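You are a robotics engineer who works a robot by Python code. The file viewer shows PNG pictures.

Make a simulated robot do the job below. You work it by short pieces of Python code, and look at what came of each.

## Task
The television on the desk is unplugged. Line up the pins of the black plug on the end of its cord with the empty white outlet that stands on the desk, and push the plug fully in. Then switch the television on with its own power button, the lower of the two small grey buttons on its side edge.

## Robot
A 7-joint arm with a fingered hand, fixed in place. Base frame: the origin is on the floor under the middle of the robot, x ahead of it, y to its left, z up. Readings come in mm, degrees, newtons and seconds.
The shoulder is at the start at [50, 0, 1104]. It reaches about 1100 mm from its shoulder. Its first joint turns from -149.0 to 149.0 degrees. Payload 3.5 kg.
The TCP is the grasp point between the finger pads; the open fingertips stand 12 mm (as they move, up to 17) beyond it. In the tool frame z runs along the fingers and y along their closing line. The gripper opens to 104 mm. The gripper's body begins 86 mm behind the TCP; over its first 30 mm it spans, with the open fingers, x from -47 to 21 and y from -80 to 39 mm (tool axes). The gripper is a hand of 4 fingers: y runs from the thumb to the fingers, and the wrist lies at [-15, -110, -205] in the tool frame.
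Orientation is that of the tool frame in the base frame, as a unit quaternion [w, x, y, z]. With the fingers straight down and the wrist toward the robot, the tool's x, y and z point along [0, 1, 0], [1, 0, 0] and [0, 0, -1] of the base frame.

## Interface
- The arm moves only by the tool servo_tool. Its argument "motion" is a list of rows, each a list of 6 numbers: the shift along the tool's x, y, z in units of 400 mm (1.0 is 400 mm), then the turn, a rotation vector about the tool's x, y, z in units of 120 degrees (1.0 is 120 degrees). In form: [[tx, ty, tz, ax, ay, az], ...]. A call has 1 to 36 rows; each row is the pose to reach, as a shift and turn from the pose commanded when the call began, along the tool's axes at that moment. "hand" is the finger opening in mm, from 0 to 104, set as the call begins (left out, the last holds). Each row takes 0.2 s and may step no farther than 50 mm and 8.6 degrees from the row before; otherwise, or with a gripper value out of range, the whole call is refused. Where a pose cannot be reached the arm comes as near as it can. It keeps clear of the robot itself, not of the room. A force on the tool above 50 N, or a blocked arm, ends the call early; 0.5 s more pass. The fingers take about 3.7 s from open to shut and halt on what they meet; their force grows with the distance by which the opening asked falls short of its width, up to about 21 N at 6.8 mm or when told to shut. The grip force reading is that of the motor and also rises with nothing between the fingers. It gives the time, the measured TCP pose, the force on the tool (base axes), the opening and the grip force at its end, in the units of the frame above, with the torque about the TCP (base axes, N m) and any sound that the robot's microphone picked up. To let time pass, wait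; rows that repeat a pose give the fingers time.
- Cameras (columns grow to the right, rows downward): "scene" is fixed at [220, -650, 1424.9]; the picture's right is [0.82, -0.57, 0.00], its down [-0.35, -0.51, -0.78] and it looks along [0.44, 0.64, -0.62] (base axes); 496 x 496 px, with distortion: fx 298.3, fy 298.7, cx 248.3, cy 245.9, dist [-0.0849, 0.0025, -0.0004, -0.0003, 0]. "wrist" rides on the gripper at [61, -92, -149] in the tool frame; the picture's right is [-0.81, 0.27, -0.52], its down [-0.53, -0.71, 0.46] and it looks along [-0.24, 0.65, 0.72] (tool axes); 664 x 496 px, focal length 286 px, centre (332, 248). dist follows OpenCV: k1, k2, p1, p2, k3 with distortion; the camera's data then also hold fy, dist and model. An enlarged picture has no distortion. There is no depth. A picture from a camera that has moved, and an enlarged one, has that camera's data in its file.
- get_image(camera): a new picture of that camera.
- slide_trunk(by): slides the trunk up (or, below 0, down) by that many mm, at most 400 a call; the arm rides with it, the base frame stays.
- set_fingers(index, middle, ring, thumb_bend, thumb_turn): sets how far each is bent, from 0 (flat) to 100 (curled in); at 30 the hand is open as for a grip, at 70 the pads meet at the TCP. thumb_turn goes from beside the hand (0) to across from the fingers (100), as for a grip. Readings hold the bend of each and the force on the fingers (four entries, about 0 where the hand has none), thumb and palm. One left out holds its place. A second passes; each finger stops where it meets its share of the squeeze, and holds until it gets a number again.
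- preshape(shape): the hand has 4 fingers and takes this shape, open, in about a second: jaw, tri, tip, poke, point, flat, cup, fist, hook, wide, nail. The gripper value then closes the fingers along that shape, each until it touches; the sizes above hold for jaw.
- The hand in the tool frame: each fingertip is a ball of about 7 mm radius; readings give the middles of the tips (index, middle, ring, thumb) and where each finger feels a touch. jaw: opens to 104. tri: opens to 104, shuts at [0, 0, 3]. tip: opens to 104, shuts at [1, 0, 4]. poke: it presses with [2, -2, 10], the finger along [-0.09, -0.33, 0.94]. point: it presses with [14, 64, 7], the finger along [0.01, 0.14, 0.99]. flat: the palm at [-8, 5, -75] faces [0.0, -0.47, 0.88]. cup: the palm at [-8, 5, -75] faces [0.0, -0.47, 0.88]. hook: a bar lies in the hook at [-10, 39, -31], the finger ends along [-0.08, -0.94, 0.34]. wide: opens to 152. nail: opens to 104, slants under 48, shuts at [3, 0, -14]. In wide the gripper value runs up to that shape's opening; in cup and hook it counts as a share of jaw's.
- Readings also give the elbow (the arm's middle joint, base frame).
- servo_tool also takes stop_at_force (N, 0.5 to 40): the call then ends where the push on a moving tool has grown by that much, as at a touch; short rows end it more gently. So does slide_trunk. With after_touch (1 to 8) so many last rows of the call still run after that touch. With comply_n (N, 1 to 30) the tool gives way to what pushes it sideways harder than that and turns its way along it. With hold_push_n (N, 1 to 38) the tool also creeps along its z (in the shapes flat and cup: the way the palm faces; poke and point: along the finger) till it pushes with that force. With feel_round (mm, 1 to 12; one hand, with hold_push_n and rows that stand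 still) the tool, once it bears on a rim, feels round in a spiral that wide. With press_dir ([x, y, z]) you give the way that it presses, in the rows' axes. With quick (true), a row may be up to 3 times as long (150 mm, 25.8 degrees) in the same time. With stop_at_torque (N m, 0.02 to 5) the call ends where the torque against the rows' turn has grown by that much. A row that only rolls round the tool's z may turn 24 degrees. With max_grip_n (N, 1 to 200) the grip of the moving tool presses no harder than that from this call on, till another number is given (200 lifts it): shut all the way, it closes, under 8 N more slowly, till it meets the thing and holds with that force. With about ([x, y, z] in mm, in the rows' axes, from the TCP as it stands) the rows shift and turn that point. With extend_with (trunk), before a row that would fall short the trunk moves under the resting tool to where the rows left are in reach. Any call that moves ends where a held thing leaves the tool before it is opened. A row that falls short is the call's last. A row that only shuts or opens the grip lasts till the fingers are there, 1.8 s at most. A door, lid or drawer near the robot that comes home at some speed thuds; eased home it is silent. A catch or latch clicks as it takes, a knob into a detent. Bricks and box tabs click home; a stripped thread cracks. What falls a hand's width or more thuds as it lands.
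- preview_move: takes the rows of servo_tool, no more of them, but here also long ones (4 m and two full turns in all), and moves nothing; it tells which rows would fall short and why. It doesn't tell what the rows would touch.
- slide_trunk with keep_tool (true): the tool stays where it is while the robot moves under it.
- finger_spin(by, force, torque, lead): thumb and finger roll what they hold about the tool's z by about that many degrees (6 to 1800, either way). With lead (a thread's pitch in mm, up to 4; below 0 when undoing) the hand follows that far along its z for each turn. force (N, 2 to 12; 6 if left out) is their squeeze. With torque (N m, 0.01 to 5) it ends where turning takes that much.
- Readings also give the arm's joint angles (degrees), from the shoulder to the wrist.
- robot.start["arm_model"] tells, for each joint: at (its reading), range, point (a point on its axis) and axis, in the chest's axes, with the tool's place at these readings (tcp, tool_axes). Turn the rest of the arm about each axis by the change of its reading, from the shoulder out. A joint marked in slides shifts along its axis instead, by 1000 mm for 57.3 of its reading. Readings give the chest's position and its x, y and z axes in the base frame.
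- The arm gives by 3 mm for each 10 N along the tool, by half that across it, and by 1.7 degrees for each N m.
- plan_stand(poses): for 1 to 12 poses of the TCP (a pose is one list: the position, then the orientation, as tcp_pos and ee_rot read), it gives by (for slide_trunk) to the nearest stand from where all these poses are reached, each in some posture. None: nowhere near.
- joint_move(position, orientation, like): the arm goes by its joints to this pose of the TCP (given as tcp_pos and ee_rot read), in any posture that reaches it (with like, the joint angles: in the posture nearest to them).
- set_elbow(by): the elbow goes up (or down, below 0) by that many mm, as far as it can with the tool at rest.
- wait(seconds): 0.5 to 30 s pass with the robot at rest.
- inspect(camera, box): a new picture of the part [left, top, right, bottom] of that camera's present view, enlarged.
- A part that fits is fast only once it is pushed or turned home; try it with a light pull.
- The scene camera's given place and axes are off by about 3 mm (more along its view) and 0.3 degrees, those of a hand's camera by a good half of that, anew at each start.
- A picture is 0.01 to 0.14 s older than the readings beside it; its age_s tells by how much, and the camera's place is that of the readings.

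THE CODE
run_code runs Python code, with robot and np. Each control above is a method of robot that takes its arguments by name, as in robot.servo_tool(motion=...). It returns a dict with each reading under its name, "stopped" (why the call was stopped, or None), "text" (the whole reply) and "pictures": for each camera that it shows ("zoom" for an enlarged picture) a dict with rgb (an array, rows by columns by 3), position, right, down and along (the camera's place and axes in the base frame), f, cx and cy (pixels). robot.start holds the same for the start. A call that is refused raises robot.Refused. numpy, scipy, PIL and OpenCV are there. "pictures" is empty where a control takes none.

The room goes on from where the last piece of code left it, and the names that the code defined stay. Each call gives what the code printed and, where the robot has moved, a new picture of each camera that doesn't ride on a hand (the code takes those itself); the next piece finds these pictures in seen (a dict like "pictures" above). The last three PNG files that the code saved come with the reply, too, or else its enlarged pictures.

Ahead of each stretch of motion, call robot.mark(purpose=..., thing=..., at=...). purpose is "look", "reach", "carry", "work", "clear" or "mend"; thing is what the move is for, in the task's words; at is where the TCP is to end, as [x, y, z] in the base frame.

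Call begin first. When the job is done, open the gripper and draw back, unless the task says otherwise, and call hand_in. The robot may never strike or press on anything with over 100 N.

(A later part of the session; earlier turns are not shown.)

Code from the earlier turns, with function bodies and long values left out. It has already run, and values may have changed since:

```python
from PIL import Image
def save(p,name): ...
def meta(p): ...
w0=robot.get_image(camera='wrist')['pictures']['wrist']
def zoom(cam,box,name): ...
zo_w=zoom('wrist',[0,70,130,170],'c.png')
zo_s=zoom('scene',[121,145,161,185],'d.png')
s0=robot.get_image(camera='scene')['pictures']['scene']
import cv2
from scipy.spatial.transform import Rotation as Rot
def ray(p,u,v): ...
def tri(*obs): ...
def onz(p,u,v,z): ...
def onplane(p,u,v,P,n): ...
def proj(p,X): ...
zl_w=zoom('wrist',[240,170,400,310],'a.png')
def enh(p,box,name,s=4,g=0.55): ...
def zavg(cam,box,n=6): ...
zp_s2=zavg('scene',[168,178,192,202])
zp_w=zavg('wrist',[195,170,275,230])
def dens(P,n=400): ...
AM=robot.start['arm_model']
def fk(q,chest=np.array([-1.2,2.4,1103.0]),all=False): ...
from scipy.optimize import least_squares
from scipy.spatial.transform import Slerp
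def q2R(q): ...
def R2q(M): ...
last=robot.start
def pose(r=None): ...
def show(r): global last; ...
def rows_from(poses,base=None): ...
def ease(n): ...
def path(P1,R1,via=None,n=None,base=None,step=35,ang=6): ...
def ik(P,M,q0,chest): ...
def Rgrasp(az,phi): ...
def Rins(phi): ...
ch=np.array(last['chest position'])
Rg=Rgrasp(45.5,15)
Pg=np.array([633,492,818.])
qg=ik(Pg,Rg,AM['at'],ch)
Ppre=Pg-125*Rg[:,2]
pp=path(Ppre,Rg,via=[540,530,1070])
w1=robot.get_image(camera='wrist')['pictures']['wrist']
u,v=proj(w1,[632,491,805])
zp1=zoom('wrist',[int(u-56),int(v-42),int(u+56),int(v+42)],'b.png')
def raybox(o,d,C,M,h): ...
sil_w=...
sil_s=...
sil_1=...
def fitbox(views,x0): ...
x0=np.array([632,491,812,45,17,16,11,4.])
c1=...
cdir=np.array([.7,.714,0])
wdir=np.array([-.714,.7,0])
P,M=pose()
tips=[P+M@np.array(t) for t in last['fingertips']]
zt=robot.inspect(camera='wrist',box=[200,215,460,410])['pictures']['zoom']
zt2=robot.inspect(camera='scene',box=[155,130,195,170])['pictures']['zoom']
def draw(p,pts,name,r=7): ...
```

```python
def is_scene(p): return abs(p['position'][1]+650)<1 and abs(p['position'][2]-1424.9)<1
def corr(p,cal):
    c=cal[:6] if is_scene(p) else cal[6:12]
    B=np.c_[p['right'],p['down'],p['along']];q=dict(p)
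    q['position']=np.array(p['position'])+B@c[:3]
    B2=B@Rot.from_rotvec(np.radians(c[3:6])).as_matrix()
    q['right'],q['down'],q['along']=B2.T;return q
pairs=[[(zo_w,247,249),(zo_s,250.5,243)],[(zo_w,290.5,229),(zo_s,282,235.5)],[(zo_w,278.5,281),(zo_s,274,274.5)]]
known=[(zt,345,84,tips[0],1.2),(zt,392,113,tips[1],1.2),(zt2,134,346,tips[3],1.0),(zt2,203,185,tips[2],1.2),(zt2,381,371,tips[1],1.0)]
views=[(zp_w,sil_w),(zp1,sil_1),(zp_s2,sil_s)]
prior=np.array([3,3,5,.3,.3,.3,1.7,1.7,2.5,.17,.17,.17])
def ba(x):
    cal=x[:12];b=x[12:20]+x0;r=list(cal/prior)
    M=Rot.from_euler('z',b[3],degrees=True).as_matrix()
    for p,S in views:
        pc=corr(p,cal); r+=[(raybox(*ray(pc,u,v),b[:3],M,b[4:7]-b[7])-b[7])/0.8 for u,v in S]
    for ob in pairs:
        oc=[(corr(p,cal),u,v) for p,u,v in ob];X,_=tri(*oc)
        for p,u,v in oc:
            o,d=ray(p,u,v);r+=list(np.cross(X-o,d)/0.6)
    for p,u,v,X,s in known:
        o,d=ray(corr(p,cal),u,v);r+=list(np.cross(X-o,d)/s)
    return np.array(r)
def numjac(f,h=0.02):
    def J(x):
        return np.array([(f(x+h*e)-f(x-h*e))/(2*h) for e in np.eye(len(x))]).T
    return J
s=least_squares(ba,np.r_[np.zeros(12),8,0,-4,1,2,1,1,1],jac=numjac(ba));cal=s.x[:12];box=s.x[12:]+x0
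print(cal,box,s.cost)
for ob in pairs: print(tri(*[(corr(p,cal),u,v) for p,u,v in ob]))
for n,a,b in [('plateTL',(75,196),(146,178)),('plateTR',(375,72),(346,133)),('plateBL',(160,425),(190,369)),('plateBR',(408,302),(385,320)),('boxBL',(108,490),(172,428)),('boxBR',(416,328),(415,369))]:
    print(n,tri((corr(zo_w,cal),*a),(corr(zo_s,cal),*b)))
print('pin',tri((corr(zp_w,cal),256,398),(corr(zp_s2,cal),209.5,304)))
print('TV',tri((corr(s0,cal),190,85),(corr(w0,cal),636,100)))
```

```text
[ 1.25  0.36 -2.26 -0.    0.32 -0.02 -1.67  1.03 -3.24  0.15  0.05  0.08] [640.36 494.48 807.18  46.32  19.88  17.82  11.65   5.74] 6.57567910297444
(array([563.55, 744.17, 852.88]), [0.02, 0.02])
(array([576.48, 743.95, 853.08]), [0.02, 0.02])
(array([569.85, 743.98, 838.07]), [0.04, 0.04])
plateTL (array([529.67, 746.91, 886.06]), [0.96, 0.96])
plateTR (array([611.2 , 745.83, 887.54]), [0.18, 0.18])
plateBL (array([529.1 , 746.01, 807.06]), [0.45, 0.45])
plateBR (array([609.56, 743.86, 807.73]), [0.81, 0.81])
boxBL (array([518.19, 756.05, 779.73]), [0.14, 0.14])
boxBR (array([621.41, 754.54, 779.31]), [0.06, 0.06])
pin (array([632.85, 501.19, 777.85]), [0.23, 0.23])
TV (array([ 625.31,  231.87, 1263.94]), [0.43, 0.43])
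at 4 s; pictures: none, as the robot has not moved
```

```python
Rg=Rgrasp(46.3,15);Pg=np.array([641.0,495.1,811.1])
robot.mark(purpose='reach',thing='black plug',at=Pg.tolist())
show(robot.servo_tool(motion=rows_from(path(Pg-35*Rg[:,2],Rg,n=5))))
w2=robot.get_image(camera='wrist')['pictures']['wrist']; save(w2,'a.png')
u,v=proj(w2,box[:3]);print(u,v)
zp2=zoom('wrist',[int(u-80),int(v-60),int(u+80),int(v+60)],'b.png')
zs2=zoom('scene',[150,145,205,200],'c.png')
```

```text
time: 5.9
tcp_pos: [647.3, 500.4, 847.0]
ee_rot: [0.052, 0.912, 0.389, -0.122]
force: [0.3, -0.4, 0.5]
moment: [-0.03, 0.01, -0.03]
grip_width: 79.9
grasp_force: 0.0
shape: tri
bend: [39.0, 39.0, 95.0, 40.0, 98.0]
finger forces: [0.0, 0.0, 0.1, 0.0, 0.0, 0.0]
fingertips: [[8.6, 46.9, 3.5], [-9.2, 47.0, 3.9], [-24.8, -7.4, -55.5], [0.2, -48.5, 2.7]]
joint angles: [-47.9, 86.1, 11.9, 11.9, -37.1, -99.9, 84.5]
elbow: [526.9, 530.4, 1056.9]
joints allow a turn about the tool's z of: [20.0, -150.0]
trunk travel left (down, up): [-589.0, 121.0]
chest position: [-0.7, 2.8, 1103.0]
chest axes: [[1.0, 0.0, 0.0003], [0.0, 1.0, -0.0013], [-0.0003, 0.0013, 1.0]]
stopped: None
299.06155683573826 323.0369142094859
b.png (496, 664, 3) {'position': array([651. , 634.9, 974.8]), 'right': array([-0.25, -0.66,  0.71]), 'down': array([-0.95,  0.04, -0.3 ]), 'along': array([ 0.17, -0.75, -0.64]), 'f': 1182.7, 'cx': 468.4, 'cy': -62.0, 'age_s': 0.043}
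c.png (496, 496, 3) {'position': array([ 220. , -650. , 1424.9]), 'right': array([ 0.82, -0.57,  0.  ]), 'down': array([-0.35, -0.51, -0.78]), 'along': array([ 0.44,  0.64, -0.62]), 'f': 2608.1, 'cx': 875.8, 'cy': 897.7, 'age_s': 0.121}
at 6 s; pictures: scene, a.png, b.png, c.png
```

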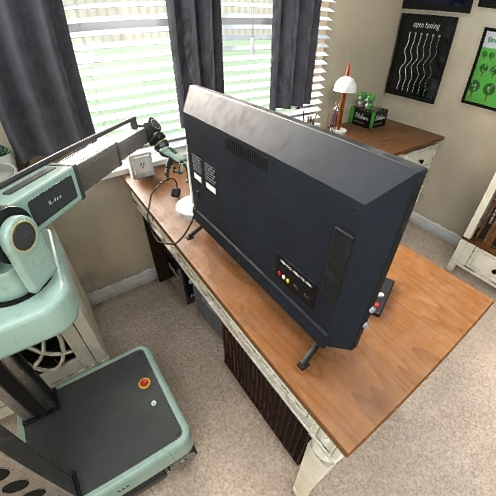

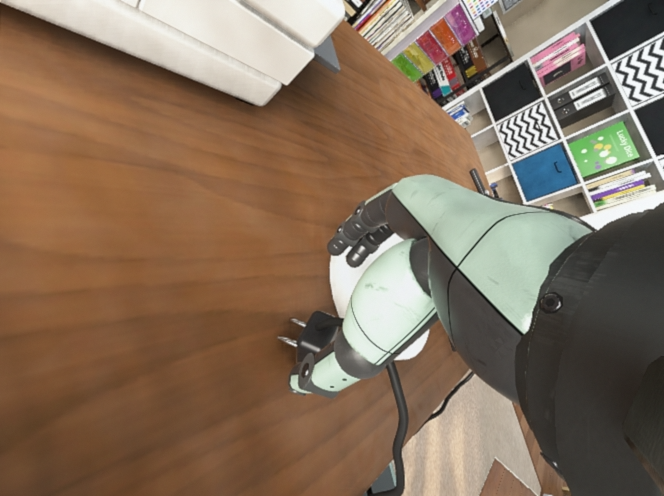

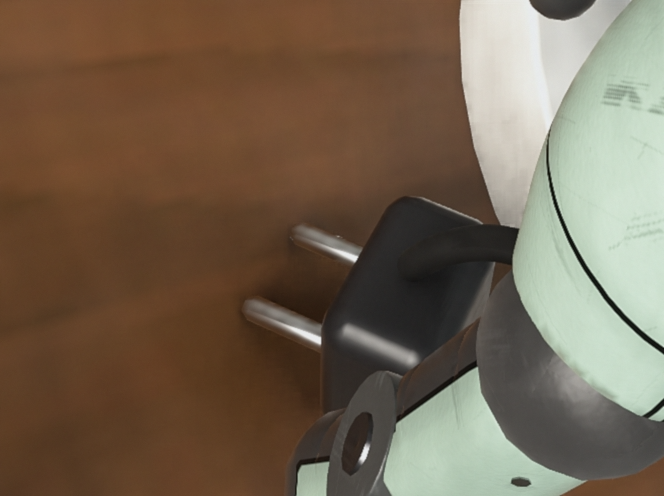

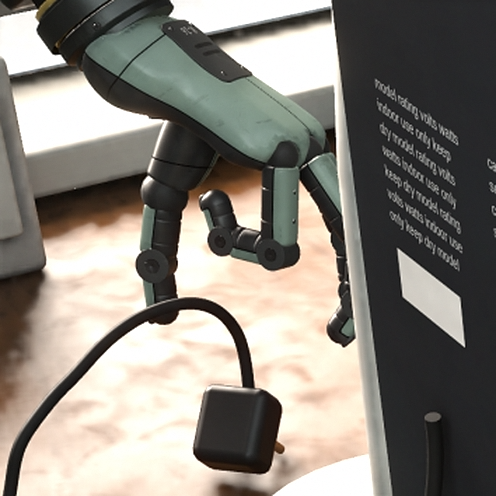

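```python
zs2b=zavg('scene',[160,177,190,207]); enh(zs2b,[0,0,496,496],'a.png',2,0.6);print(meta(zs2b))
zs2c=zoom('scene',[125,160,215,250],'b.png'); enh(zs2c,[0,0,496,496],'b.png',2,0.8)
zw2c=zoom('wrist',[250,290,526,496],'c.png')
```

```text
{'position': array([ 220. , -650. , 1424.9]), 'right': array([ 0.82, -0.57,  0.  ]), 'down': array([-0.35, -0.51, -0.78]), 'along': array([ 0.44,  0.64, -0.62]), 'f': 3945.7, 'cx': 1225.9, 'cy': 966.5, 'age_s': 0.121}
b.png (496, 496, 3) {'position': array([ 220. , -650. , 1424.9]), 'right': array([ 0.82, -0.57,  0.  ]), 'down': array([-0.35, -0.51, -0.78]), 'along': array([ 0.44,  0.64, -0.62]), 'f': 1596.3, 'cx': 674.4, 'cy': 471.5, 'age_s': 0.121}
c.png (496, 664, 3) {'position': array([651. , 634.9, 974.8]), 'right': array([-0.25, -0.66,  0.71]), 'down': array([-0.95,  0.04, -0.3 ]), 'along': array([ 0.17, -0.75, -0.64]), 'f': 688.4, 'cx': 197.3, 'cy': -100.6, 'age_s': 0.043}
at 6 s; pictures: a.png, b.png, c.png
```

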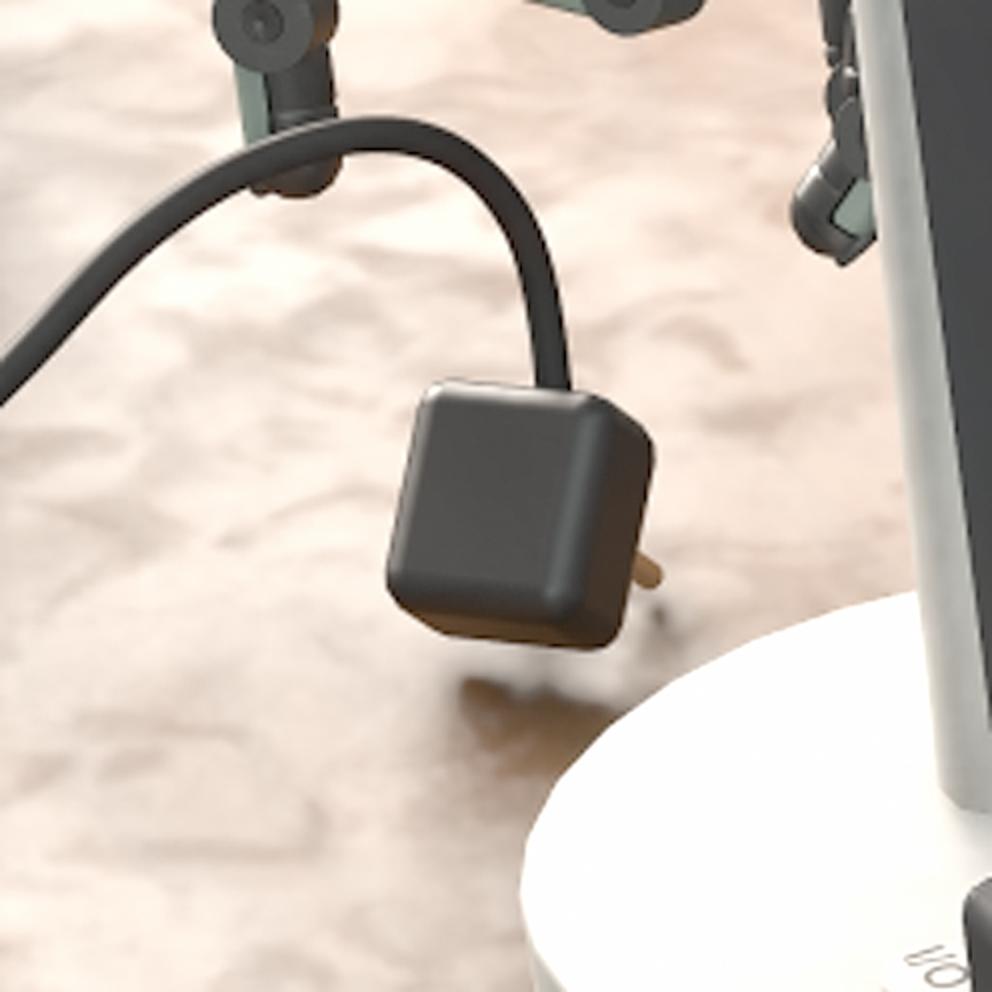

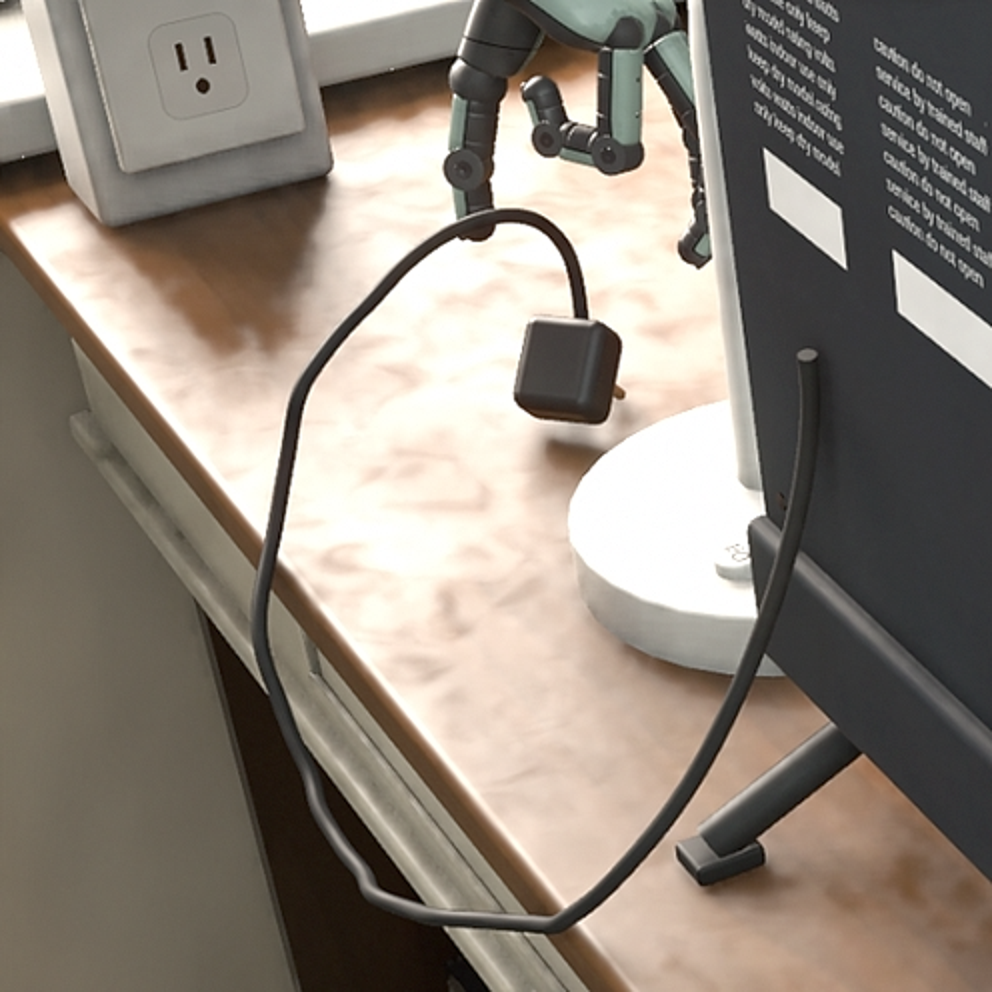

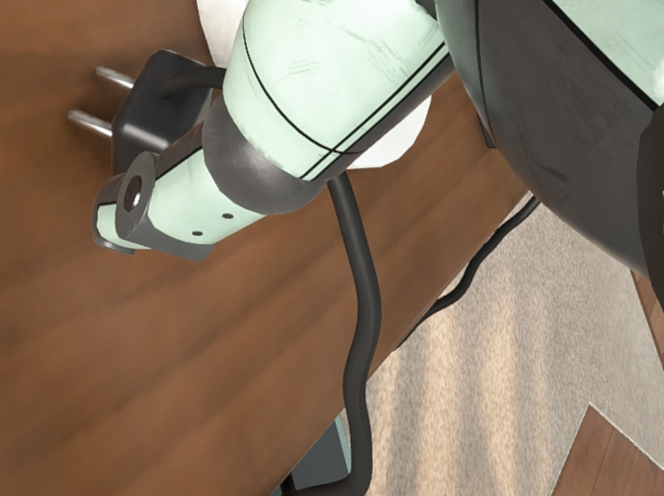

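```python
# plug frame: x = cord side, y = along the pin pair, z = pins
HB=np.array([20,17.8,11.8]);RB=5.7
sil_s2=[(x/2,y/2) for x,y in [(445,380),(510,385),(590,392),(625,412),(650,437),(654,470),(642,530),(622,625),(600,649),(520,643),(445,634),(405,612),(387,580),(398,510),(418,410)]]
sil_w2=[(405,196),(440,205),(478,220),(385,215),(370,240),(345,283),(325,320),(321,370),(322,405)]
def plugfit(views,pts,C0,M0,lines=(),free=True,sig=0.5):
    def f(x):
        C=C0+x[:3];M=M0@Rot.from_rotvec(np.radians(x[3:6])).as_matrix();r=[]
        for p,S in views:
            pc=corr(p,cal); r+=[(raybox(*ray(pc,u,v),C,M,HB-RB)-RB)/sig for u,v in S]
        for p,u,v,sg in pts:
            o,d=ray(corr(p,cal),u,v); r+=list(np.cross(C+M@np.array([x[8],sg*(9.5+x[6]),28.5+x[7]])-o,d)/0.4)
        for p,u,v,sg in lines:
            o,d=ray(corr(p,cal),u,v); n=np.cross(d,M[:,2]);n/=np.linalg.norm(n); r.append((C+M@np.array([x[8],sg*(9.5+x[6]),0])-o)@n/0.3)
        r+=list(x[6:9]/(1.0 if free else 0.01))
        return np.array(r)
    s=least_squares(f,np.zeros(9),jac=numjac(f));x=s.x
    return C0+x[:3],M0@Rot.from_rotvec(np.radians(x[3:6])).as_matrix(),x[6:],s.cost
Cp,Mp,ex,cost=plugfit([(zs2b,sil_s2),(zp2,sil_w2)],[(zp2,301,236,1),(zp2,255,310,-1),(zs2b,650/2,576/2,1)],np.array([625,480,800.]),Rgrasp(46,-45),lines=[(zp2,352,255,1),(zp2,315,337,-1)])
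print(Cp,Mp,ex,cost,sep='\n');print('az',np.degrees(np.arctan2(Mp[1,2],Mp[0,2])),'pin elev',np.degrees(np.arcsin(Mp[2,2])))
cs2=dens(np.array([(581,318),(575,270),(555,235),(510,215),(460,226),(410,262),(350,325),(300,390),(285,470),(270,560),(260,640),(280,705),(315,800),(368,888),(430,915),(555,924)])/2)
for uv in [(170,80),(200,77),(222,79),(338,182),(355,235),(369,300),(357,385),(361,470),(325,492),(402,343),(460,292),(495,238),(535,203)]:
    rs=[tri((corr(zw2c,cal),*uv),(corr(zs2c,cal),*c)) for c in cs2]; e=np.array([r[1][0] for r in rs])
    idx=[i for i in range(1,len(e)-1) if e[i]<=e[i-1] and e[i]<e[i+1] and e[i]<6]
    print(uv,[(i,rs[i][0].round(0),(Mp.T@(rs[i][0]-Cp)).round(0),float(e[i])) for i in idx])
P,M=pose();print([Mp.T@(P+M@np.array(t)-Cp) for t in last['fingertips']])
```

```text
[620.31 477.34 800.4 ]
[[ 0.53  0.62  0.58]
 [ 0.46 -0.79  0.41]
 [ 0.71  0.05 -0.7 ]]
[-0.39  0.2  -0.16]
5.697137505796503
az 35.393855675718 pin elev -44.76478166864511
(170, 80) [(10, array([636., 493., 825.]), array([33., -1., -2.]), 0.03), (25, array([637., 505., 838.]), array([ 48., -10.,  -5.]), 0.01)]
(200, 77) [(19, array([635., 493., 836.]), array([ 41.,  -1., -11.]), 0.27)]
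(222, 79) [(18, array([633., 486., 839.]), array([ 38.,   3., -16.]), 0.16)]
(338, 182) [(55, array([603., 487., 869.]), array([ 44., -15., -54.]), 0.05)]
(355, 235) [(66, array([590., 486., 869.]), array([ 36., -22., -62.]), 0.09), (396, array([500., 258., 710.]), array([-229.,   94.,  -96.]), 0.09)]
(369, 300) [(82, array([572., 481., 865.]), array([ 22., -30., -71.]), 0.1), (361, array([469., 272., 717.]), array([-234.,   64., -113.]), 0.22)]
(357, 385) [(106, array([549., 479., 852.]), array([ -1., -43., -77.]), 0.11), (313, array([449., 320., 729.]), array([-215.,   15., -114.]), 0.02)]
(361, 470) [(135, array([520., 469., 838.]), array([-31., -54., -88.]), 0.0), (189, array([486., 428., 805.]), array([ -92.,  -44., -101.]), 2.53), (193, array([483., 425., 802.]), array([ -96.,  -43., -102.]), 2.54), (196, array([481., 423., 800.]), array([ -99.,  -43., -103.]), 2.55), (199, array([480., 421., 798.]), array([-103.,  -42., -103.]), 2.57), (203, array([477., 418., 796.]), array([-107.,  -41., -104.]), 2.6), (247, array([454., 384., 768.]), array([-155.,  -30., -112.]), 0.02)]
(325, 492) [(141, array([517., 477., 830.]), array([-35., -62., -80.]), 0.03), (201, array([480., 433., 790.]), array([-103.,  -52.,  -92.]), 0.9), (204, array([478., 431., 788.]), array([-106.,  -51.,  -93.]), 0.91), (206, array([477., 429., 787.]), array([-108.,  -51.,  -93.]), 0.92), (208, array([476., 428., 785.]), array([-111.,  -51.,  -93.]), 0.93), (210, array([475., 426., 784.]), array([-113.,  -50.,  -94.]), 0.94), (237, array([460., 407., 766.]), array([-143.,  -45.,  -98.]), 0.05)]
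(402, 343) [(95, array([556., 470., 863.]), array([  7., -31., -84.]), 0.06), (336, array([449., 277., 734.]), array([-231.,   49., -135.]), 0.06)]
(460, 292) [(82, array([564., 457., 877.]), array([ 15., -15., -94.]), 0.16), (359, array([456., 228., 752.]), array([-237.,   92., -164.]), 0.13)]
(495, 238) [(69, array([575., 448., 886.]), array([ 23.,  -1., -99.]), 0.0), (389, array([472., 190., 766.]), array([-236.,  134., -180.]), 0.08)]
(535, 203) [(61, array([579., 434., 895.]), array([  24.,   13., -108.]), 0.04)]
[array([62.41, 45.72,  7.65]), array([53.31, 48.46, -7.41]), array([ 93.56,  -2.54, -57.5 ]), array([ 52.57, -47.36, -12.65])]
at 6 s; pictures: none, as the robot has not moved
```

```python
P,M=pose();zc=corr(zs2,cal)
def intool(uv,x): return M.T@(onplane(zc,*uv,P+M@np.array([x,0,0]),M[:,0])-P)
for n,uv,x in [('thumb tip',(160,308),0),('thumb IP',(152,266),-7),('thumb MCP',(160,190),0),('thumb base',(188,135),0),('ring tip',(215,203),-25),('ring DIP',(221,241),-32),('ring PIP',(270,255),-33),('ring MCP',(287,158),-28)]:
    print(n,intool(uv,x))
zl=corr(zl_w,cal)
for z in (795,800,805):
    pts=np.array([onz(zl,*uv,z)[:2] for uv in [(245,168),(160,205),(140,265),(175,370),(280,436),(385,400),(411,320),(385,250)]])
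    s=least_squares(lambda x:np.linalg.norm(pts-x[:2],axis=1)-x[2],[640,340,70]);print(z,s.x)
print(onz(corr(zs2c,cal),568/2,520/2,800))
```

```text
thumb tip [ -0.   -49.74   1.88]
thumb IP [ -7.   -49.45 -19.95]
thumb MCP [ -0.   -45.86 -55.73]
thumb base [ -0.   -29.84 -82.79]
ring tip [-25.    -7.78 -55.65]
ring DIP [-32.    -2.95 -39.2 ]
ring PIP [-33.    21.62 -34.49]
ring MCP [-28.    30.32 -79.43]
795 [651.91 334.65  86.34]
800 [647.99 335.82  85.39]
805 [644.06 337.    84.43]
[572.14 368.82 800.  ]
at 6 s; pictures: none, as the robot has not moved
```

```python
def hand_pts(op):
    h=op/2+7.5
    segs=[((0,-h,3),(0,-h-1,-20),7.5),((0,-h-1,-20),(0,-30-h/3,-56),9.5),((0,-30-h/3,-56),(0,-30,-83),13),
      ((-25,-7.6,-55.6),(-25,-3,-39),7),((-25,-3,-39),(-26,22,-34.5),8),((-26,22,-34.5),(-28,30,-79),9),
      ((8.7,h,3.5),(8.7,h+8,-15),7),((8.7,h+8,-15),(8,h+3,-40),8),((8,h+3,-40),(8,30,-80),9),
      ((-9,h,3.8),(-9,h+9,-15),7),((-9,h+9,-15),(-9,h+6,-40),8),((-9,h+6,-40),(-10,30,-80),9),((-30,5,-88),(10,5,-88),11)]
    return [(np.array(a)+(np.array(b)-np.array(a))*t,r,i) for i,(a,b,r) in enumerate(segs) for t in np.linspace(0,1,6)]
cord=dens([(631,486.5,815),(636,493,825),(635,493,836),(630,492,852),(618,490,865),(603,487,869),(590,486,869),(572,481,865),(549,479,852),(520,470,836)],100)
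def clear(poses,op):
    out=[]
    for P,M in poses:
        hp=hand_pts(op);X=np.array([P+M@a for a,r,i in hp]);r=np.array([r for a,r,i in hp])
        dc=np.linalg.norm(X[:,None]-cord[None],axis=2).min(1)-r-3
        Q=np.abs((X-Cp)@Mp)-HB;dp=np.linalg.norm(np.maximum(Q,0),axis=1)-r
        dl=np.hypot(np.maximum(np.linalg.norm(X[:,:2]-[648,336],axis=1)-85,0),np.maximum(X[:,2]-803,0))-r
        out.append((round(dc.min(),1),hp[dc.argmin()][2],round(dp.min(),1),round(dl.min(),1)))
    return np.array(out).T
PHI=35
Mp0=Rgrasp(37.5,-45)
Rg=Rgrasp(37.5,PHI-45);Pg=Cp-2.3*Mp0[:,2]-3.5*Rg[:,2]+0.5*Rg[:,1];print(Pg)
P,M=pose()
for off in (0,15,25):
    print(off);print(clear(path(Pg,Rg,via=(P+Pg)/2+off*Rg[:,1],n=12),74))
```

```text
[618.84 475.58 805.48]
0
[[17.2 12.9  8.   3.6  1.4  2.8  3.9  5.7  7.6  3.3 -0.1 -2.8]
 [ 4.   4.   4.   4.   4.   4.   3.   3.   2.   2.   2.   2. ]
 [31.8 29.2 26.4 23.6 21.1 19.4 18.6 18.6 18.6 18.6 18.6 18.6]
 [51.5 47.7 43.2 38.2 32.9 27.5 22.4 17.7 13.8 10.1  7.1  4.8]]
15
[[17.7 14.2 10.8  8.3  7.8  9.5 10.1  7.8  4.2  0.9 -1.1 -2.8]
 [ 4.   4.   4.   4.   4.   3.   3.   2.   2.   2.   2.   2. ]
 [30.8 27.  22.7 18.5 14.7 12.2 11.4 12.3 13.7 15.4 17.1 18.6]
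 [50.8 46.1 40.8 34.9 29.  23.2 18.  13.5 10.1  7.8  6.1  4.8]]
25
[[18.  15.2 12.9 11.8 12.2 11.5  8.1  4.6  1.8 -0.7 -1.9 -2.8]
 [ 4.   4.   4.   4.   4.   1.   2.   2.   2.   2.   2.   2. ]
 [30.2 25.6 20.5 15.4 10.7  7.5  6.6  8.2 10.5 13.3 16.1 18.6]
 [50.3 45.1 39.3 33.  26.7 20.7 15.3 10.9  7.8  6.3  5.4  4.8]]
at 6 s; pictures: none, as the robot has not moved
```

```python
for PHI in (38,40,43):
    Rg=Rgrasp(37.5,PHI-45);Pg=Cp-2.3*Mp0[:,2]+1.0*Mp0[:,0]-3.5*Rg[:,2];print(PHI,Pg)
    print(clear(path(Pg,Rg,via=(P+Pg)/2+12*Rg[:,1],n=10),72))
```

```text
38 [619.24 476.52 806.21]
[[17.  12.7  8.5  6.3  7.3  8.1  8.8  5.1  2.1 -0. ]
 [ 4.   4.   4.   4.   4.   3.   3.   2.   2.   2. ]
 [29.9 25.4 20.6 16.2 13.1 12.2 13.3 14.9 16.6 17.9]
 [50.6 45.1 38.7 31.9 25.3 19.2 14.4 11.1  8.7  7. ]]
40 [619.34 476.59 806.22]
[[17.1 12.8  8.7  6.3  6.9  7.7  8.2  6.3  3.4  1.3]
 [ 4.   4.   4.   4.   4.   3.   3.   2.   2.   2. ]
 [29.9 25.4 20.6 16.2 13.1 12.2 13.3 14.9 16.5 17.7]
 [50.6 45.1 38.7 32.  25.3 19.3 14.5 11.2  8.8  7.2]]
43 [619.48 476.7  806.24]
[[17.2 13.   8.9  6.3  6.5  7.2  7.2  7.9  5.3  3.3]
 [ 4.   4.   4.   4.   4.   3.   3.   2.   2.   2. ]
 [29.9 25.5 20.6 16.2 13.1 12.2 13.3 14.9 16.2 17.4]
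 [50.6 45.1 38.8 32.1 25.5 19.5 14.6 11.3  9.   7.6]]
at 6 s; pictures: none, as the robot has not moved
```

```python
PHI=40
Rg=Rgrasp(37.5,PHI-45);Pg=Cp-2.0*Mp0[:,2]+0.5*Mp0[:,0]-3.5*Rg[:,2]
robot.mark(purpose='reach',thing='black plug',at=Pg.tolist())
P,M=pose()
show(robot.servo_tool(motion=rows_from(path(Pg,Rg,via=(P+Pg)/2+11*Rg[:,1],n=6)),hand=70))
w3=robot.get_image(camera='wrist')['pictures']['wrist']
zp3=zoom('wrist',[240,220,440,370],'a.png')
zs3=zavg('scene',[160,177,190,207]); enh(zs3,[0,0,496,496],'b.png',2,0.6)
print(Pg)
```

```text
time: 7.6
tcp_pos: [619.4, 476.8, 803.8]
ee_rot: [-0.013, 0.946, 0.323, 0.04]
force: [-0.1, 0.3, 0.4]
moment: [0.0, -0.03, 0.0]
grip_width: 69.6
grasp_force: 0.2
shape: tri
bend: [43.0, 43.0, 95.0, 44.0, 99.0]
finger forces: [0.0, 0.0, 0.1, 0.0, 0.1, 0.1]
fingertips: [[7.8, 42.2, 4.2], [-8.6, 42.2, 3.5], [-25.0, -7.1, -56.3], [0.1, -43.0, 2.7]]
joint angles: [-48.7, 82.4, 9.4, 9.4, -37.2, -86.7, 106.3]
elbow: [463.3, 469.0, 1022.5]
joints allow a turn about the tool's z of: [70.0, -260.0]
trunk travel left (down, up): [-589.0, 121.0]
chest position: [-0.9, 2.7, 1103.0]
chest axes: [[1.0, 0.0, 0.0004], [0.0, 1.0, -0.0012], [-0.0004, 0.0012, 1.0]]
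stopped: None
a.png (496, 664, 3) {'position': array([602. , 578. , 957.8]), 'right': array([-0.51, -0.74,  0.45]), 'down': array([-0.83,  0.26, -0.5 ]), 'along': array([ 0.25, -0.62, -0.74]), 'f': 946.2, 'cx': 305.5, 'cy': 92.6, 'age_s': 0.041}
[619.22 476.5  805.66]
at 8 s; pictures: scene, a.png, b.png
```

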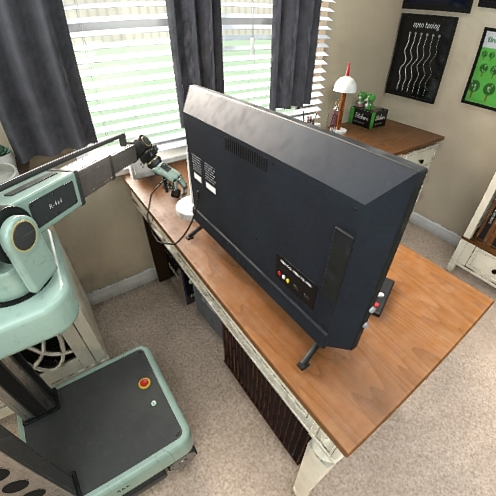

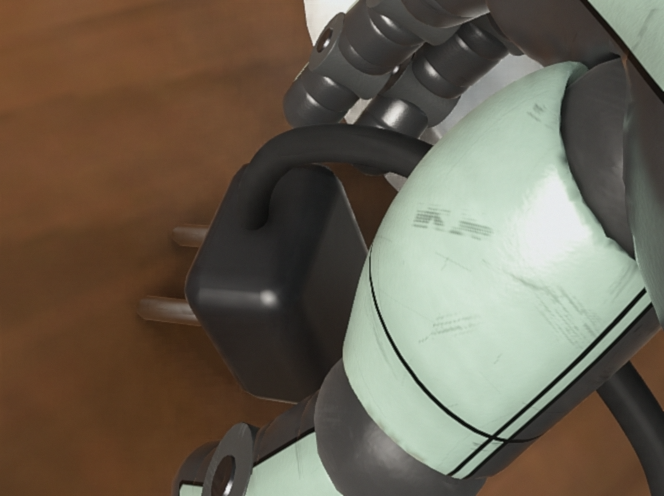

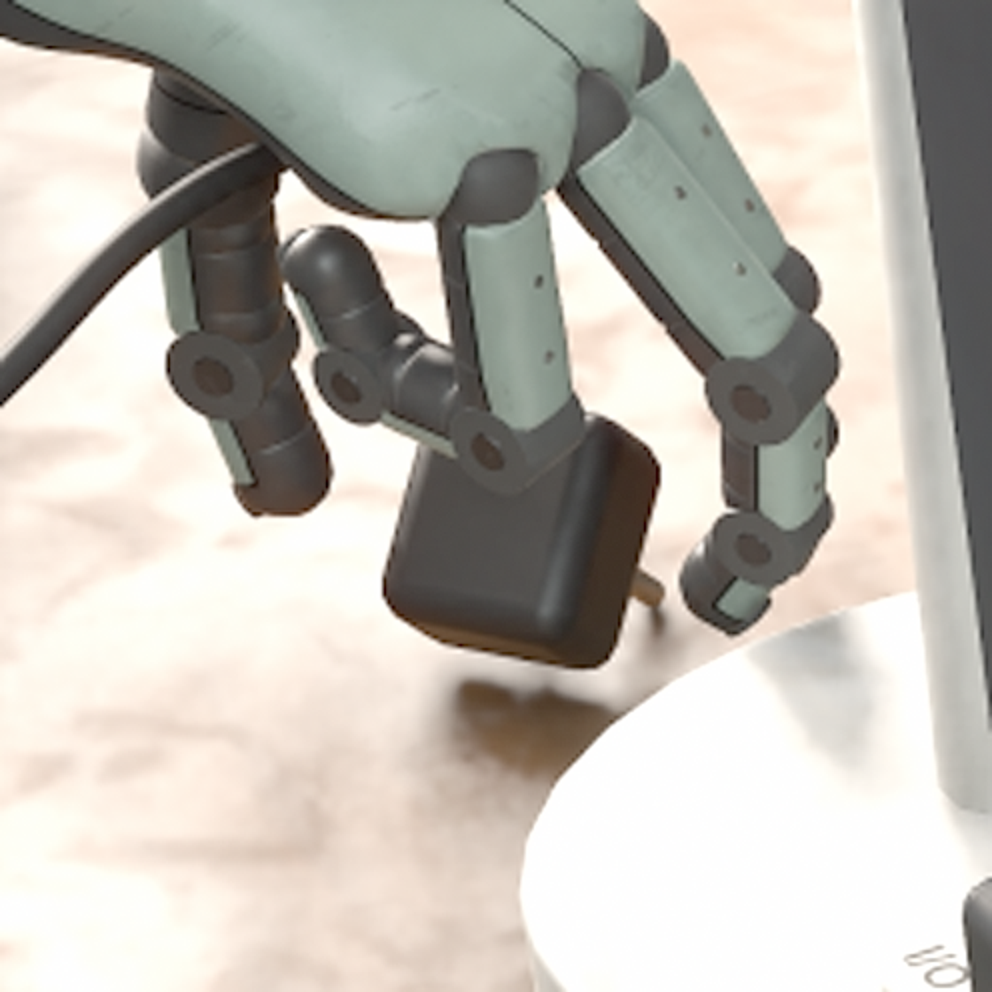

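```python
sil_s3=[(x/2,y/2) for x,y in [(595,413),(630,435),(658,460),(660,490),(642,550),(618,640),(595,668),(520,659),(440,641),(400,619),(384,590),(395,530),(412,465)]]
sil_w3=[(232,180),(215,220),(195,260),(186,290),(205,333),(240,386),(260,398),(295,402),(325,167),(342,185),(362,235)]
Cp3,Mp3,ex,cost=plugfit([(zs3,sil_s3),(zp3,sil_w3)],[(zp3,183,236,1),(zp3,149,308,-1),(zs3,653/2,594/2,1)],Cp,Mp,lines=[(zp3,185,312,-1)])
print(Cp3,Mp3,ex,cost,sep='\n');print('az',np.degrees(np.arctan2(Mp3[1,2],Mp3[0,2])),'pin elev',np.degrees(np.arcsin(Mp3[2,2])))
P,M=pose();print([Mp3.T@(P+M@np.array(t)-Cp3) for t in last['fingertips']]);print(Mp3.T@M, M.T@(Cp3-P))
```

```text
[619.53 476.26 798.37]
[[ 0.57  0.59  0.58]
 [ 0.42 -0.81  0.42]
 [ 0.71  0.   -0.7 ]]
[-0.16  0.28 -0.32]
4.989593754797077
az 35.82763637129553 pin elev -44.779568804139345
[array([ 8.02, 41.44,  5.51]), array([-4.01, 41.92, -5.64]), array([ 21.33,  -6.6 , -62.91]), array([  1.52, -43.49,  -2.52])]
[[ 0.76  0.02 -0.65]
 [-0.03  1.   -0.  ]
 [ 0.65  0.02  0.76]] [-0.68  0.5   5.4 ]
at 8 s; pictures: none, as the robot has not moved
```

```python
robot.mark(purpose='reach',thing='black plug',at=(P+M@np.array([-1.6,0.3,-1.3])).tolist())
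row=[-1.6/400,0.3/400,-1.3/400,0,0,1.6/120]
show(robot.servo_tool(motion=[row,row],hand=0))
zp4=zoom('wrist',[240,220,440,370],'a.png')
zs4=zavg('scene',[160,177,190,207]); enh(zs4,[0,0,496,496],'b.png',2,0.6)
```

```text
time: 8.6
tcp_pos: [618.8, 474.9, 805.2]
ee_rot: [-0.014, 0.95, 0.308, 0.044]
force: [0.3, -0.3, 0.3]
moment: [-0.02, -0.01, -0.03]
grip_width: 48.2
grasp_force: 0.0
shape: tri
bend: [51.0, 53.0, 95.0, 51.0, 100.0]
finger forces: [0.0, 0.0, 0.0, 0.1, 0.0, 0.1]
fingertips: [[8.2, 31.3, 4.0], [-9.1, 29.8, 3.4], [-25.0, -7.1, -56.3], [-0.4, -32.0, 2.4]]
joint angles: [-48.8, 82.5, 9.4, 9.4, -37.1, -87.6, 107.9]
elbow: [461.7, 468.3, 1021.3]
joints allow a turn about the tool's z of: [70.0, -260.0]
trunk travel left (down, up): [-589.0, 121.0]
chest position: [-0.9, 2.7, 1103.0]
chest axes: [[1.0, 0.0, 0.0004], [0.0, 1.0, -0.0012], [-0.0004, 0.0012, 1.0]]
stopped: None
a.png (496, 664, 3) {'position': array([604. , 578. , 960.4]), 'right': array([-0.53, -0.72,  0.44]), 'down': array([-0.81,  0.29, -0.5 ]), 'along': array([ 0.24, -0.62, -0.74]), 'f': 946.2, 'cx': 305.5, 'cy': 92.6, 'age_s': 0.05}
at 9 s; pictures: scene, a.png, b.png
```

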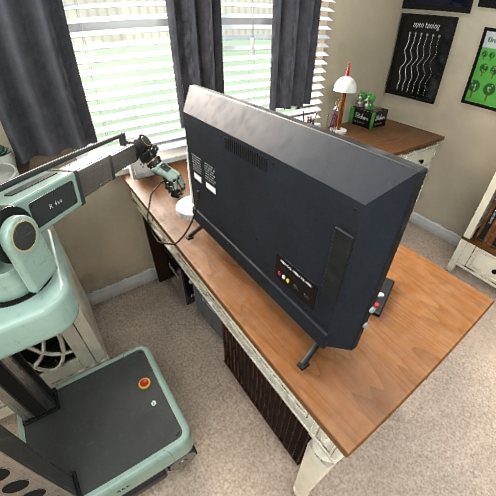

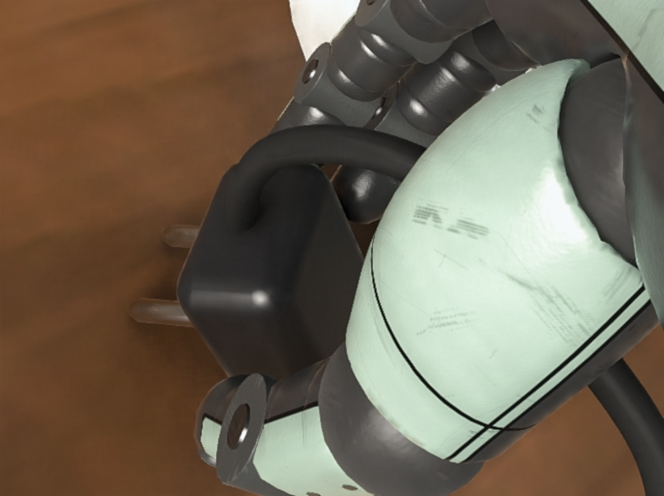

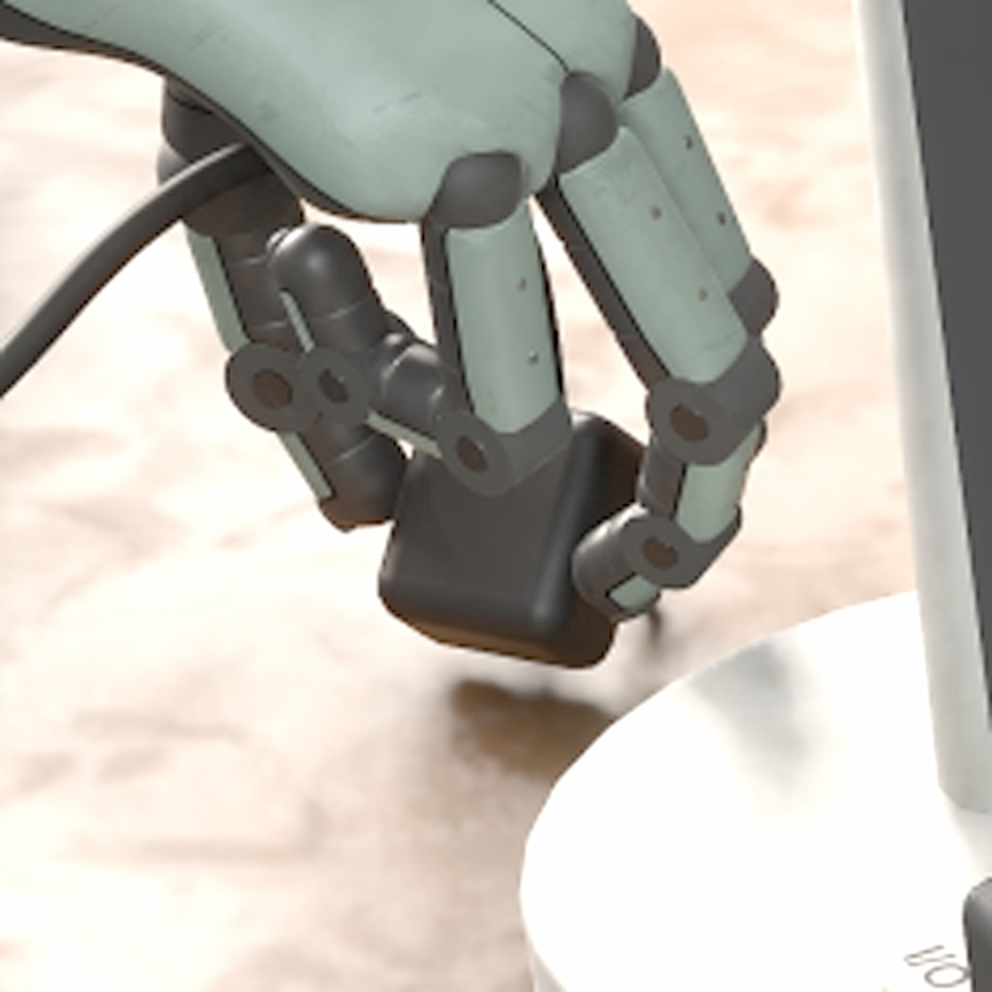

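```python
show(robot.servo_tool(motion=[[0]*6]*3,hand=0))
zp4=zoom('wrist',[240,220,440,370],'a.png')
zs4=zavg('scene',[160,177,190,207],3); enh(zs4,[0,0,496,496],'b.png',2,0.6)
```

```text
time: 10.2
tcp_pos: [618.9, 474.7, 805.1]
ee_rot: [-0.014, 0.95, 0.308, 0.043]
force: [-0.1, -0.4, 0.8]
mean force: [0.01, 0.14, 0.19]
moment: [-0.05, -0.01, 0.01]
grip_width: 27.7
grasp_force: 21.2
shape: tri
bend: [59.0, 60.0, 100.0, 56.0, 100.0]
finger forces: [9.5, 9.7, 0.0, 0.1, 19.2, 0.1]
fingertips: [[8.2, 21.0, 4.2], [-9.9, 20.1, 3.6], [-24.7, -6.6, -63.4], [1.9, -25.1, 3.0]]
touch: [[8.2, 15.5, 4.5], [-9.0, 15.5, 4.0], -, [0.4, -20.2, 2.7]]
joint angles: [-48.8, 82.5, 9.4, 9.4, -37.1, -87.6, 107.9]
elbow: [461.7, 468.3, 1021.3]
joints allow a turn about the tool's z of: [70.0, -260.0]
trunk travel left (down, up): [-589.0, 121.0]
chest position: [-0.8, 2.7, 1103.0]
chest axes: [[1.0, 0.0, 0.0004], [0.0, 1.0, -0.0012], [-0.0004, 0.0012, 1.0]]
stopped: None
a.png (496, 664, 3) {'position': array([604. , 578. , 960.2]), 'right': array([-0.53, -0.72,  0.44]), 'down': array([-0.81,  0.29, -0.5 ]), 'along': array([ 0.24, -0.63, -0.74]), 'f': 946.2, 'cx': 305.5, 'cy': 92.6, 'age_s': 0.048}
at 10 s; pictures: scene, a.png, b.png
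```

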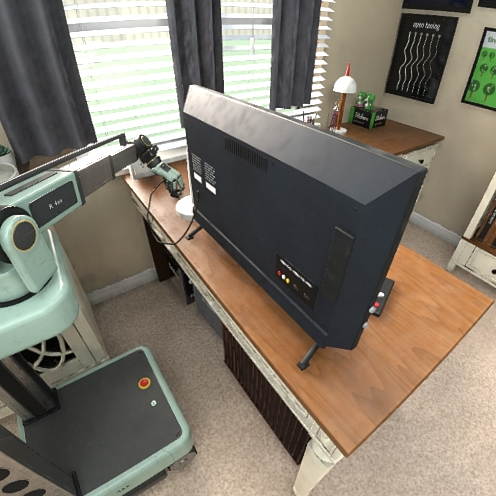

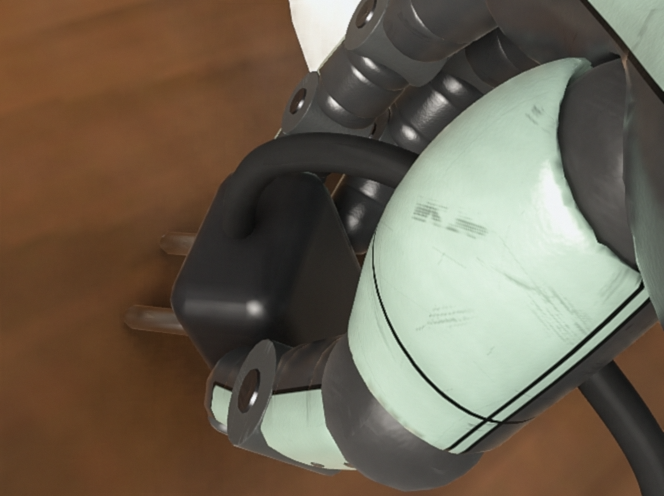

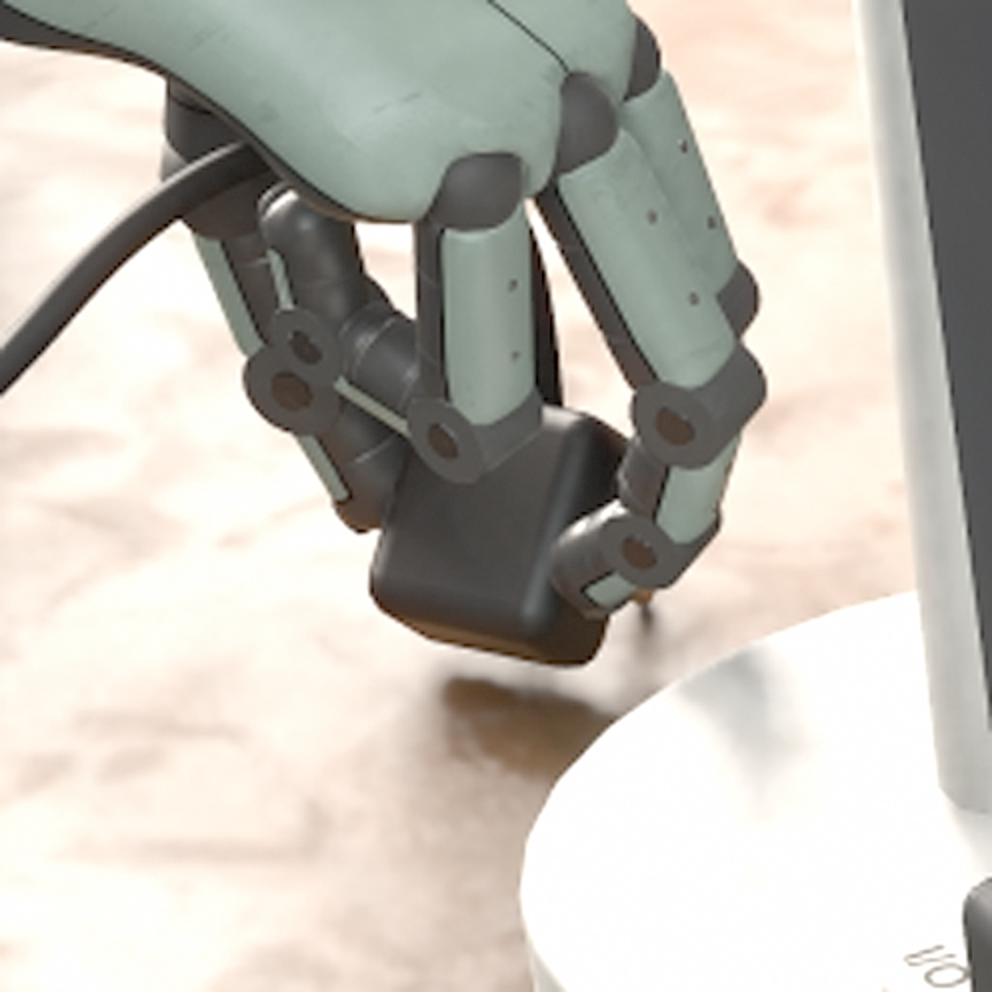

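```python
sil_s4=[(x/2,y/2) for x,y in [(580,409),(615,431),(607,630),(585,665),(510,657),(430,640),(388,618),(371,588),(383,530),(403,455)]]
sil_w4=[(222,188),(205,222),(183,268),(171,300),(188,337),(210,373),(315,174),(333,198),(352,245)]
Cp4,Mp4,ex,cost=plugfit([(zs4,sil_s4),(zp4,sil_w4)],[(zp4,170,244,1),(zp4,136,317,-1)],Cp3,Mp3,lines=[(zp4,172,321,-1)])
P,M=pose();Ct=M.T@(Cp4-P);Mt=M.T@Mp4;print(Ct,Mt,ex,cost)
Mgoal=Rins(0)
Ri=Mgoal@Mt.T;Pi=np.array([570,744-30-31,848.])-Ri@Ct
pp=path(Pi,Ri,via=[605,520,890],n=14)
print(Pi,robot.preview_move(motion=rows_from(pp))['text'])
q=last['joint angles']
for p_,m_ in pp:
    q=ik(p_,m_,q,ch);print(q,(p_+m_@Ct))
```

```text
[ 1.59 -3.59  7.21] [[ 0.75 -0.03  0.66]
 [ 0.02  1.    0.02]
 [-0.66 -0.    0.76]] [-0.25  0.26  0.18] 2.356046105377746
[573.67 676.61 851.61] every row is in reach
fingertips at the last pose, as now bent (base frame): [[594.0, 685.0, 856.0], [593.0, 673.0, 842.0], [567.0, 612.0, 874.0], [548.0, 679.0, 850.0]]
[-48.8   82.97   9.15   9.15 -36.94 -85.13 106.92] [617.32 483.22 805.27]
[-48.94  83.54   8.8    8.8  -36.56 -81.87 105.74] [615.52 489.44 813.98]
[-49.09  84.11   8.42   8.42 -36.   -77.87 104.34] [613.21 497.77 823.39]
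[-49.24  84.57   8.03   8.03 -35.22 -73.22 102.78] [610.39 508.38 832.7 ]
[-49.39  84.86   7.67   7.67 -34.22 -68.01 101.07] [607.06 521.32 841.22]
[-49.52  84.9    7.36   7.36 -32.98 -62.32  99.22] [603.27 536.54 848.39]
[-49.64  84.67   7.12   7.12 -31.51 -56.28  97.23] [599.09 553.85 853.82]
[-49.76  84.15   6.98   6.98 -29.79 -50.05  95.05] [594.59 572.86 857.31]
[-49.9   83.38   6.93   6.93 -27.79 -43.81  92.65] [589.92 593.06 858.83]
[-50.05  82.42   6.97   6.97 -25.48 -37.75  89.93] [585.23 613.74 858.55]
[-50.21  81.38   7.1    7.1  -22.76 -32.11  86.82] [580.68 634.08 856.81]
[-50.39  80.35   7.29   7.29 -19.58 -27.12  83.26] [576.49 653.1  854.08]
[-50.57  79.42   7.5    7.5  -15.98 -22.97  79.31] [572.86 669.77 850.94]
[-50.72  78.67   7.7    7.7  -12.3  -19.86  75.33] [570. 683. 848.]
at 10 s; pictures: scene
```

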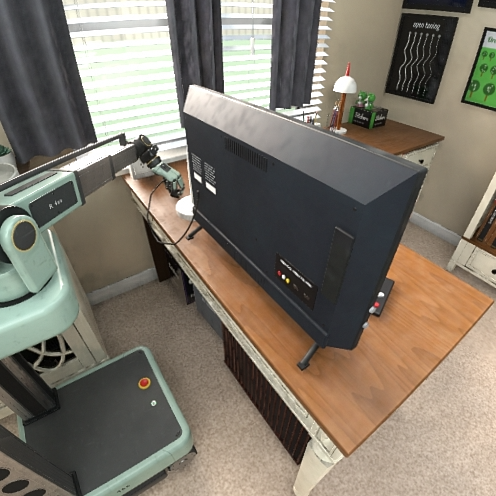

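```python
robot.mark(purpose='carry',thing='black plug',at=Pi.tolist())
show(robot.servo_tool(motion=rows_from(pp)))
w5=robot.get_image(camera='wrist')['pictures']['wrist']; save(w5,'a.png')
zp5=zoom('wrist',[150,190,410,385],'b.png')
zs5=zoom('scene',[110,130,200,220],'c.png')
```

```text
time: 13.5
tcp_pos: [573.1, 676.5, 851.5]
ee_rot: [-0.29, 0.633, 0.654, 0.296]
force: [0.0, -0.5, -1.8]
moment: [-0.03, -0.04, 0.03]
grip_width: 26.6
grasp_force: 21.0
shape: tri
bend: [60.0, 60.0, 100.0, 56.0, 100.0]
finger forces: [10.7, 10.7, 0.0, 0.0, 21.3, 0.0]
fingertips: [[8.7, 20.2, 3.6], [-8.9, 20.2, 4.2], [-25.1, -4.6, -66.6], [0.1, -25.3, 3.2]]
touch: [[8.8, 15.9, 3.9], [-8.0, 16.1, 4.0], -, [-0.3, -20.2, 4.3]]
joint angles: [-50.8, 78.7, 7.7, 7.7, -12.1, -19.8, 75.4]
elbow: [402.8, 432.0, 990.7]
joints allow a turn about the tool's z of: [140.0, -10.0]
trunk travel left (down, up): [-589.0, 121.0]
chest position: [-0.9, 2.8, 1103.0]
chest axes: [[1.0, 0.0, 0.0005], [0.0, 1.0, -0.0013], [-0.0005, 0.0013, 1.0]]
stopped: None
b.png (496, 664, 3) {'position': array([480.4, 601.3, 994. ]), 'right': array([ 0.3 , -0.91, -0.27]), 'down': array([-0.7 , -0.02, -0.72]), 'along': array([ 0.65,  0.4 , -0.64]), 'f': 727.8, 'cx': 464.3, 'cy': 147.5, 'age_s': 0.034}
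c.png (496, 496, 3) {'position': array([ 220. , -650. , 1424.9]), 'right': array([ 0.82, -0.57,  0.  ]), 'down': array([-0.35, -0.51, -0.78]), 'along': array([ 0.44,  0.64, -0.62]), 'f': 1567.0, 'cx': 750.5, 'cy': 630.0, 'age_s': 0.112}
at 14 s; pictures: scene, a.png, b.png, c.png
```

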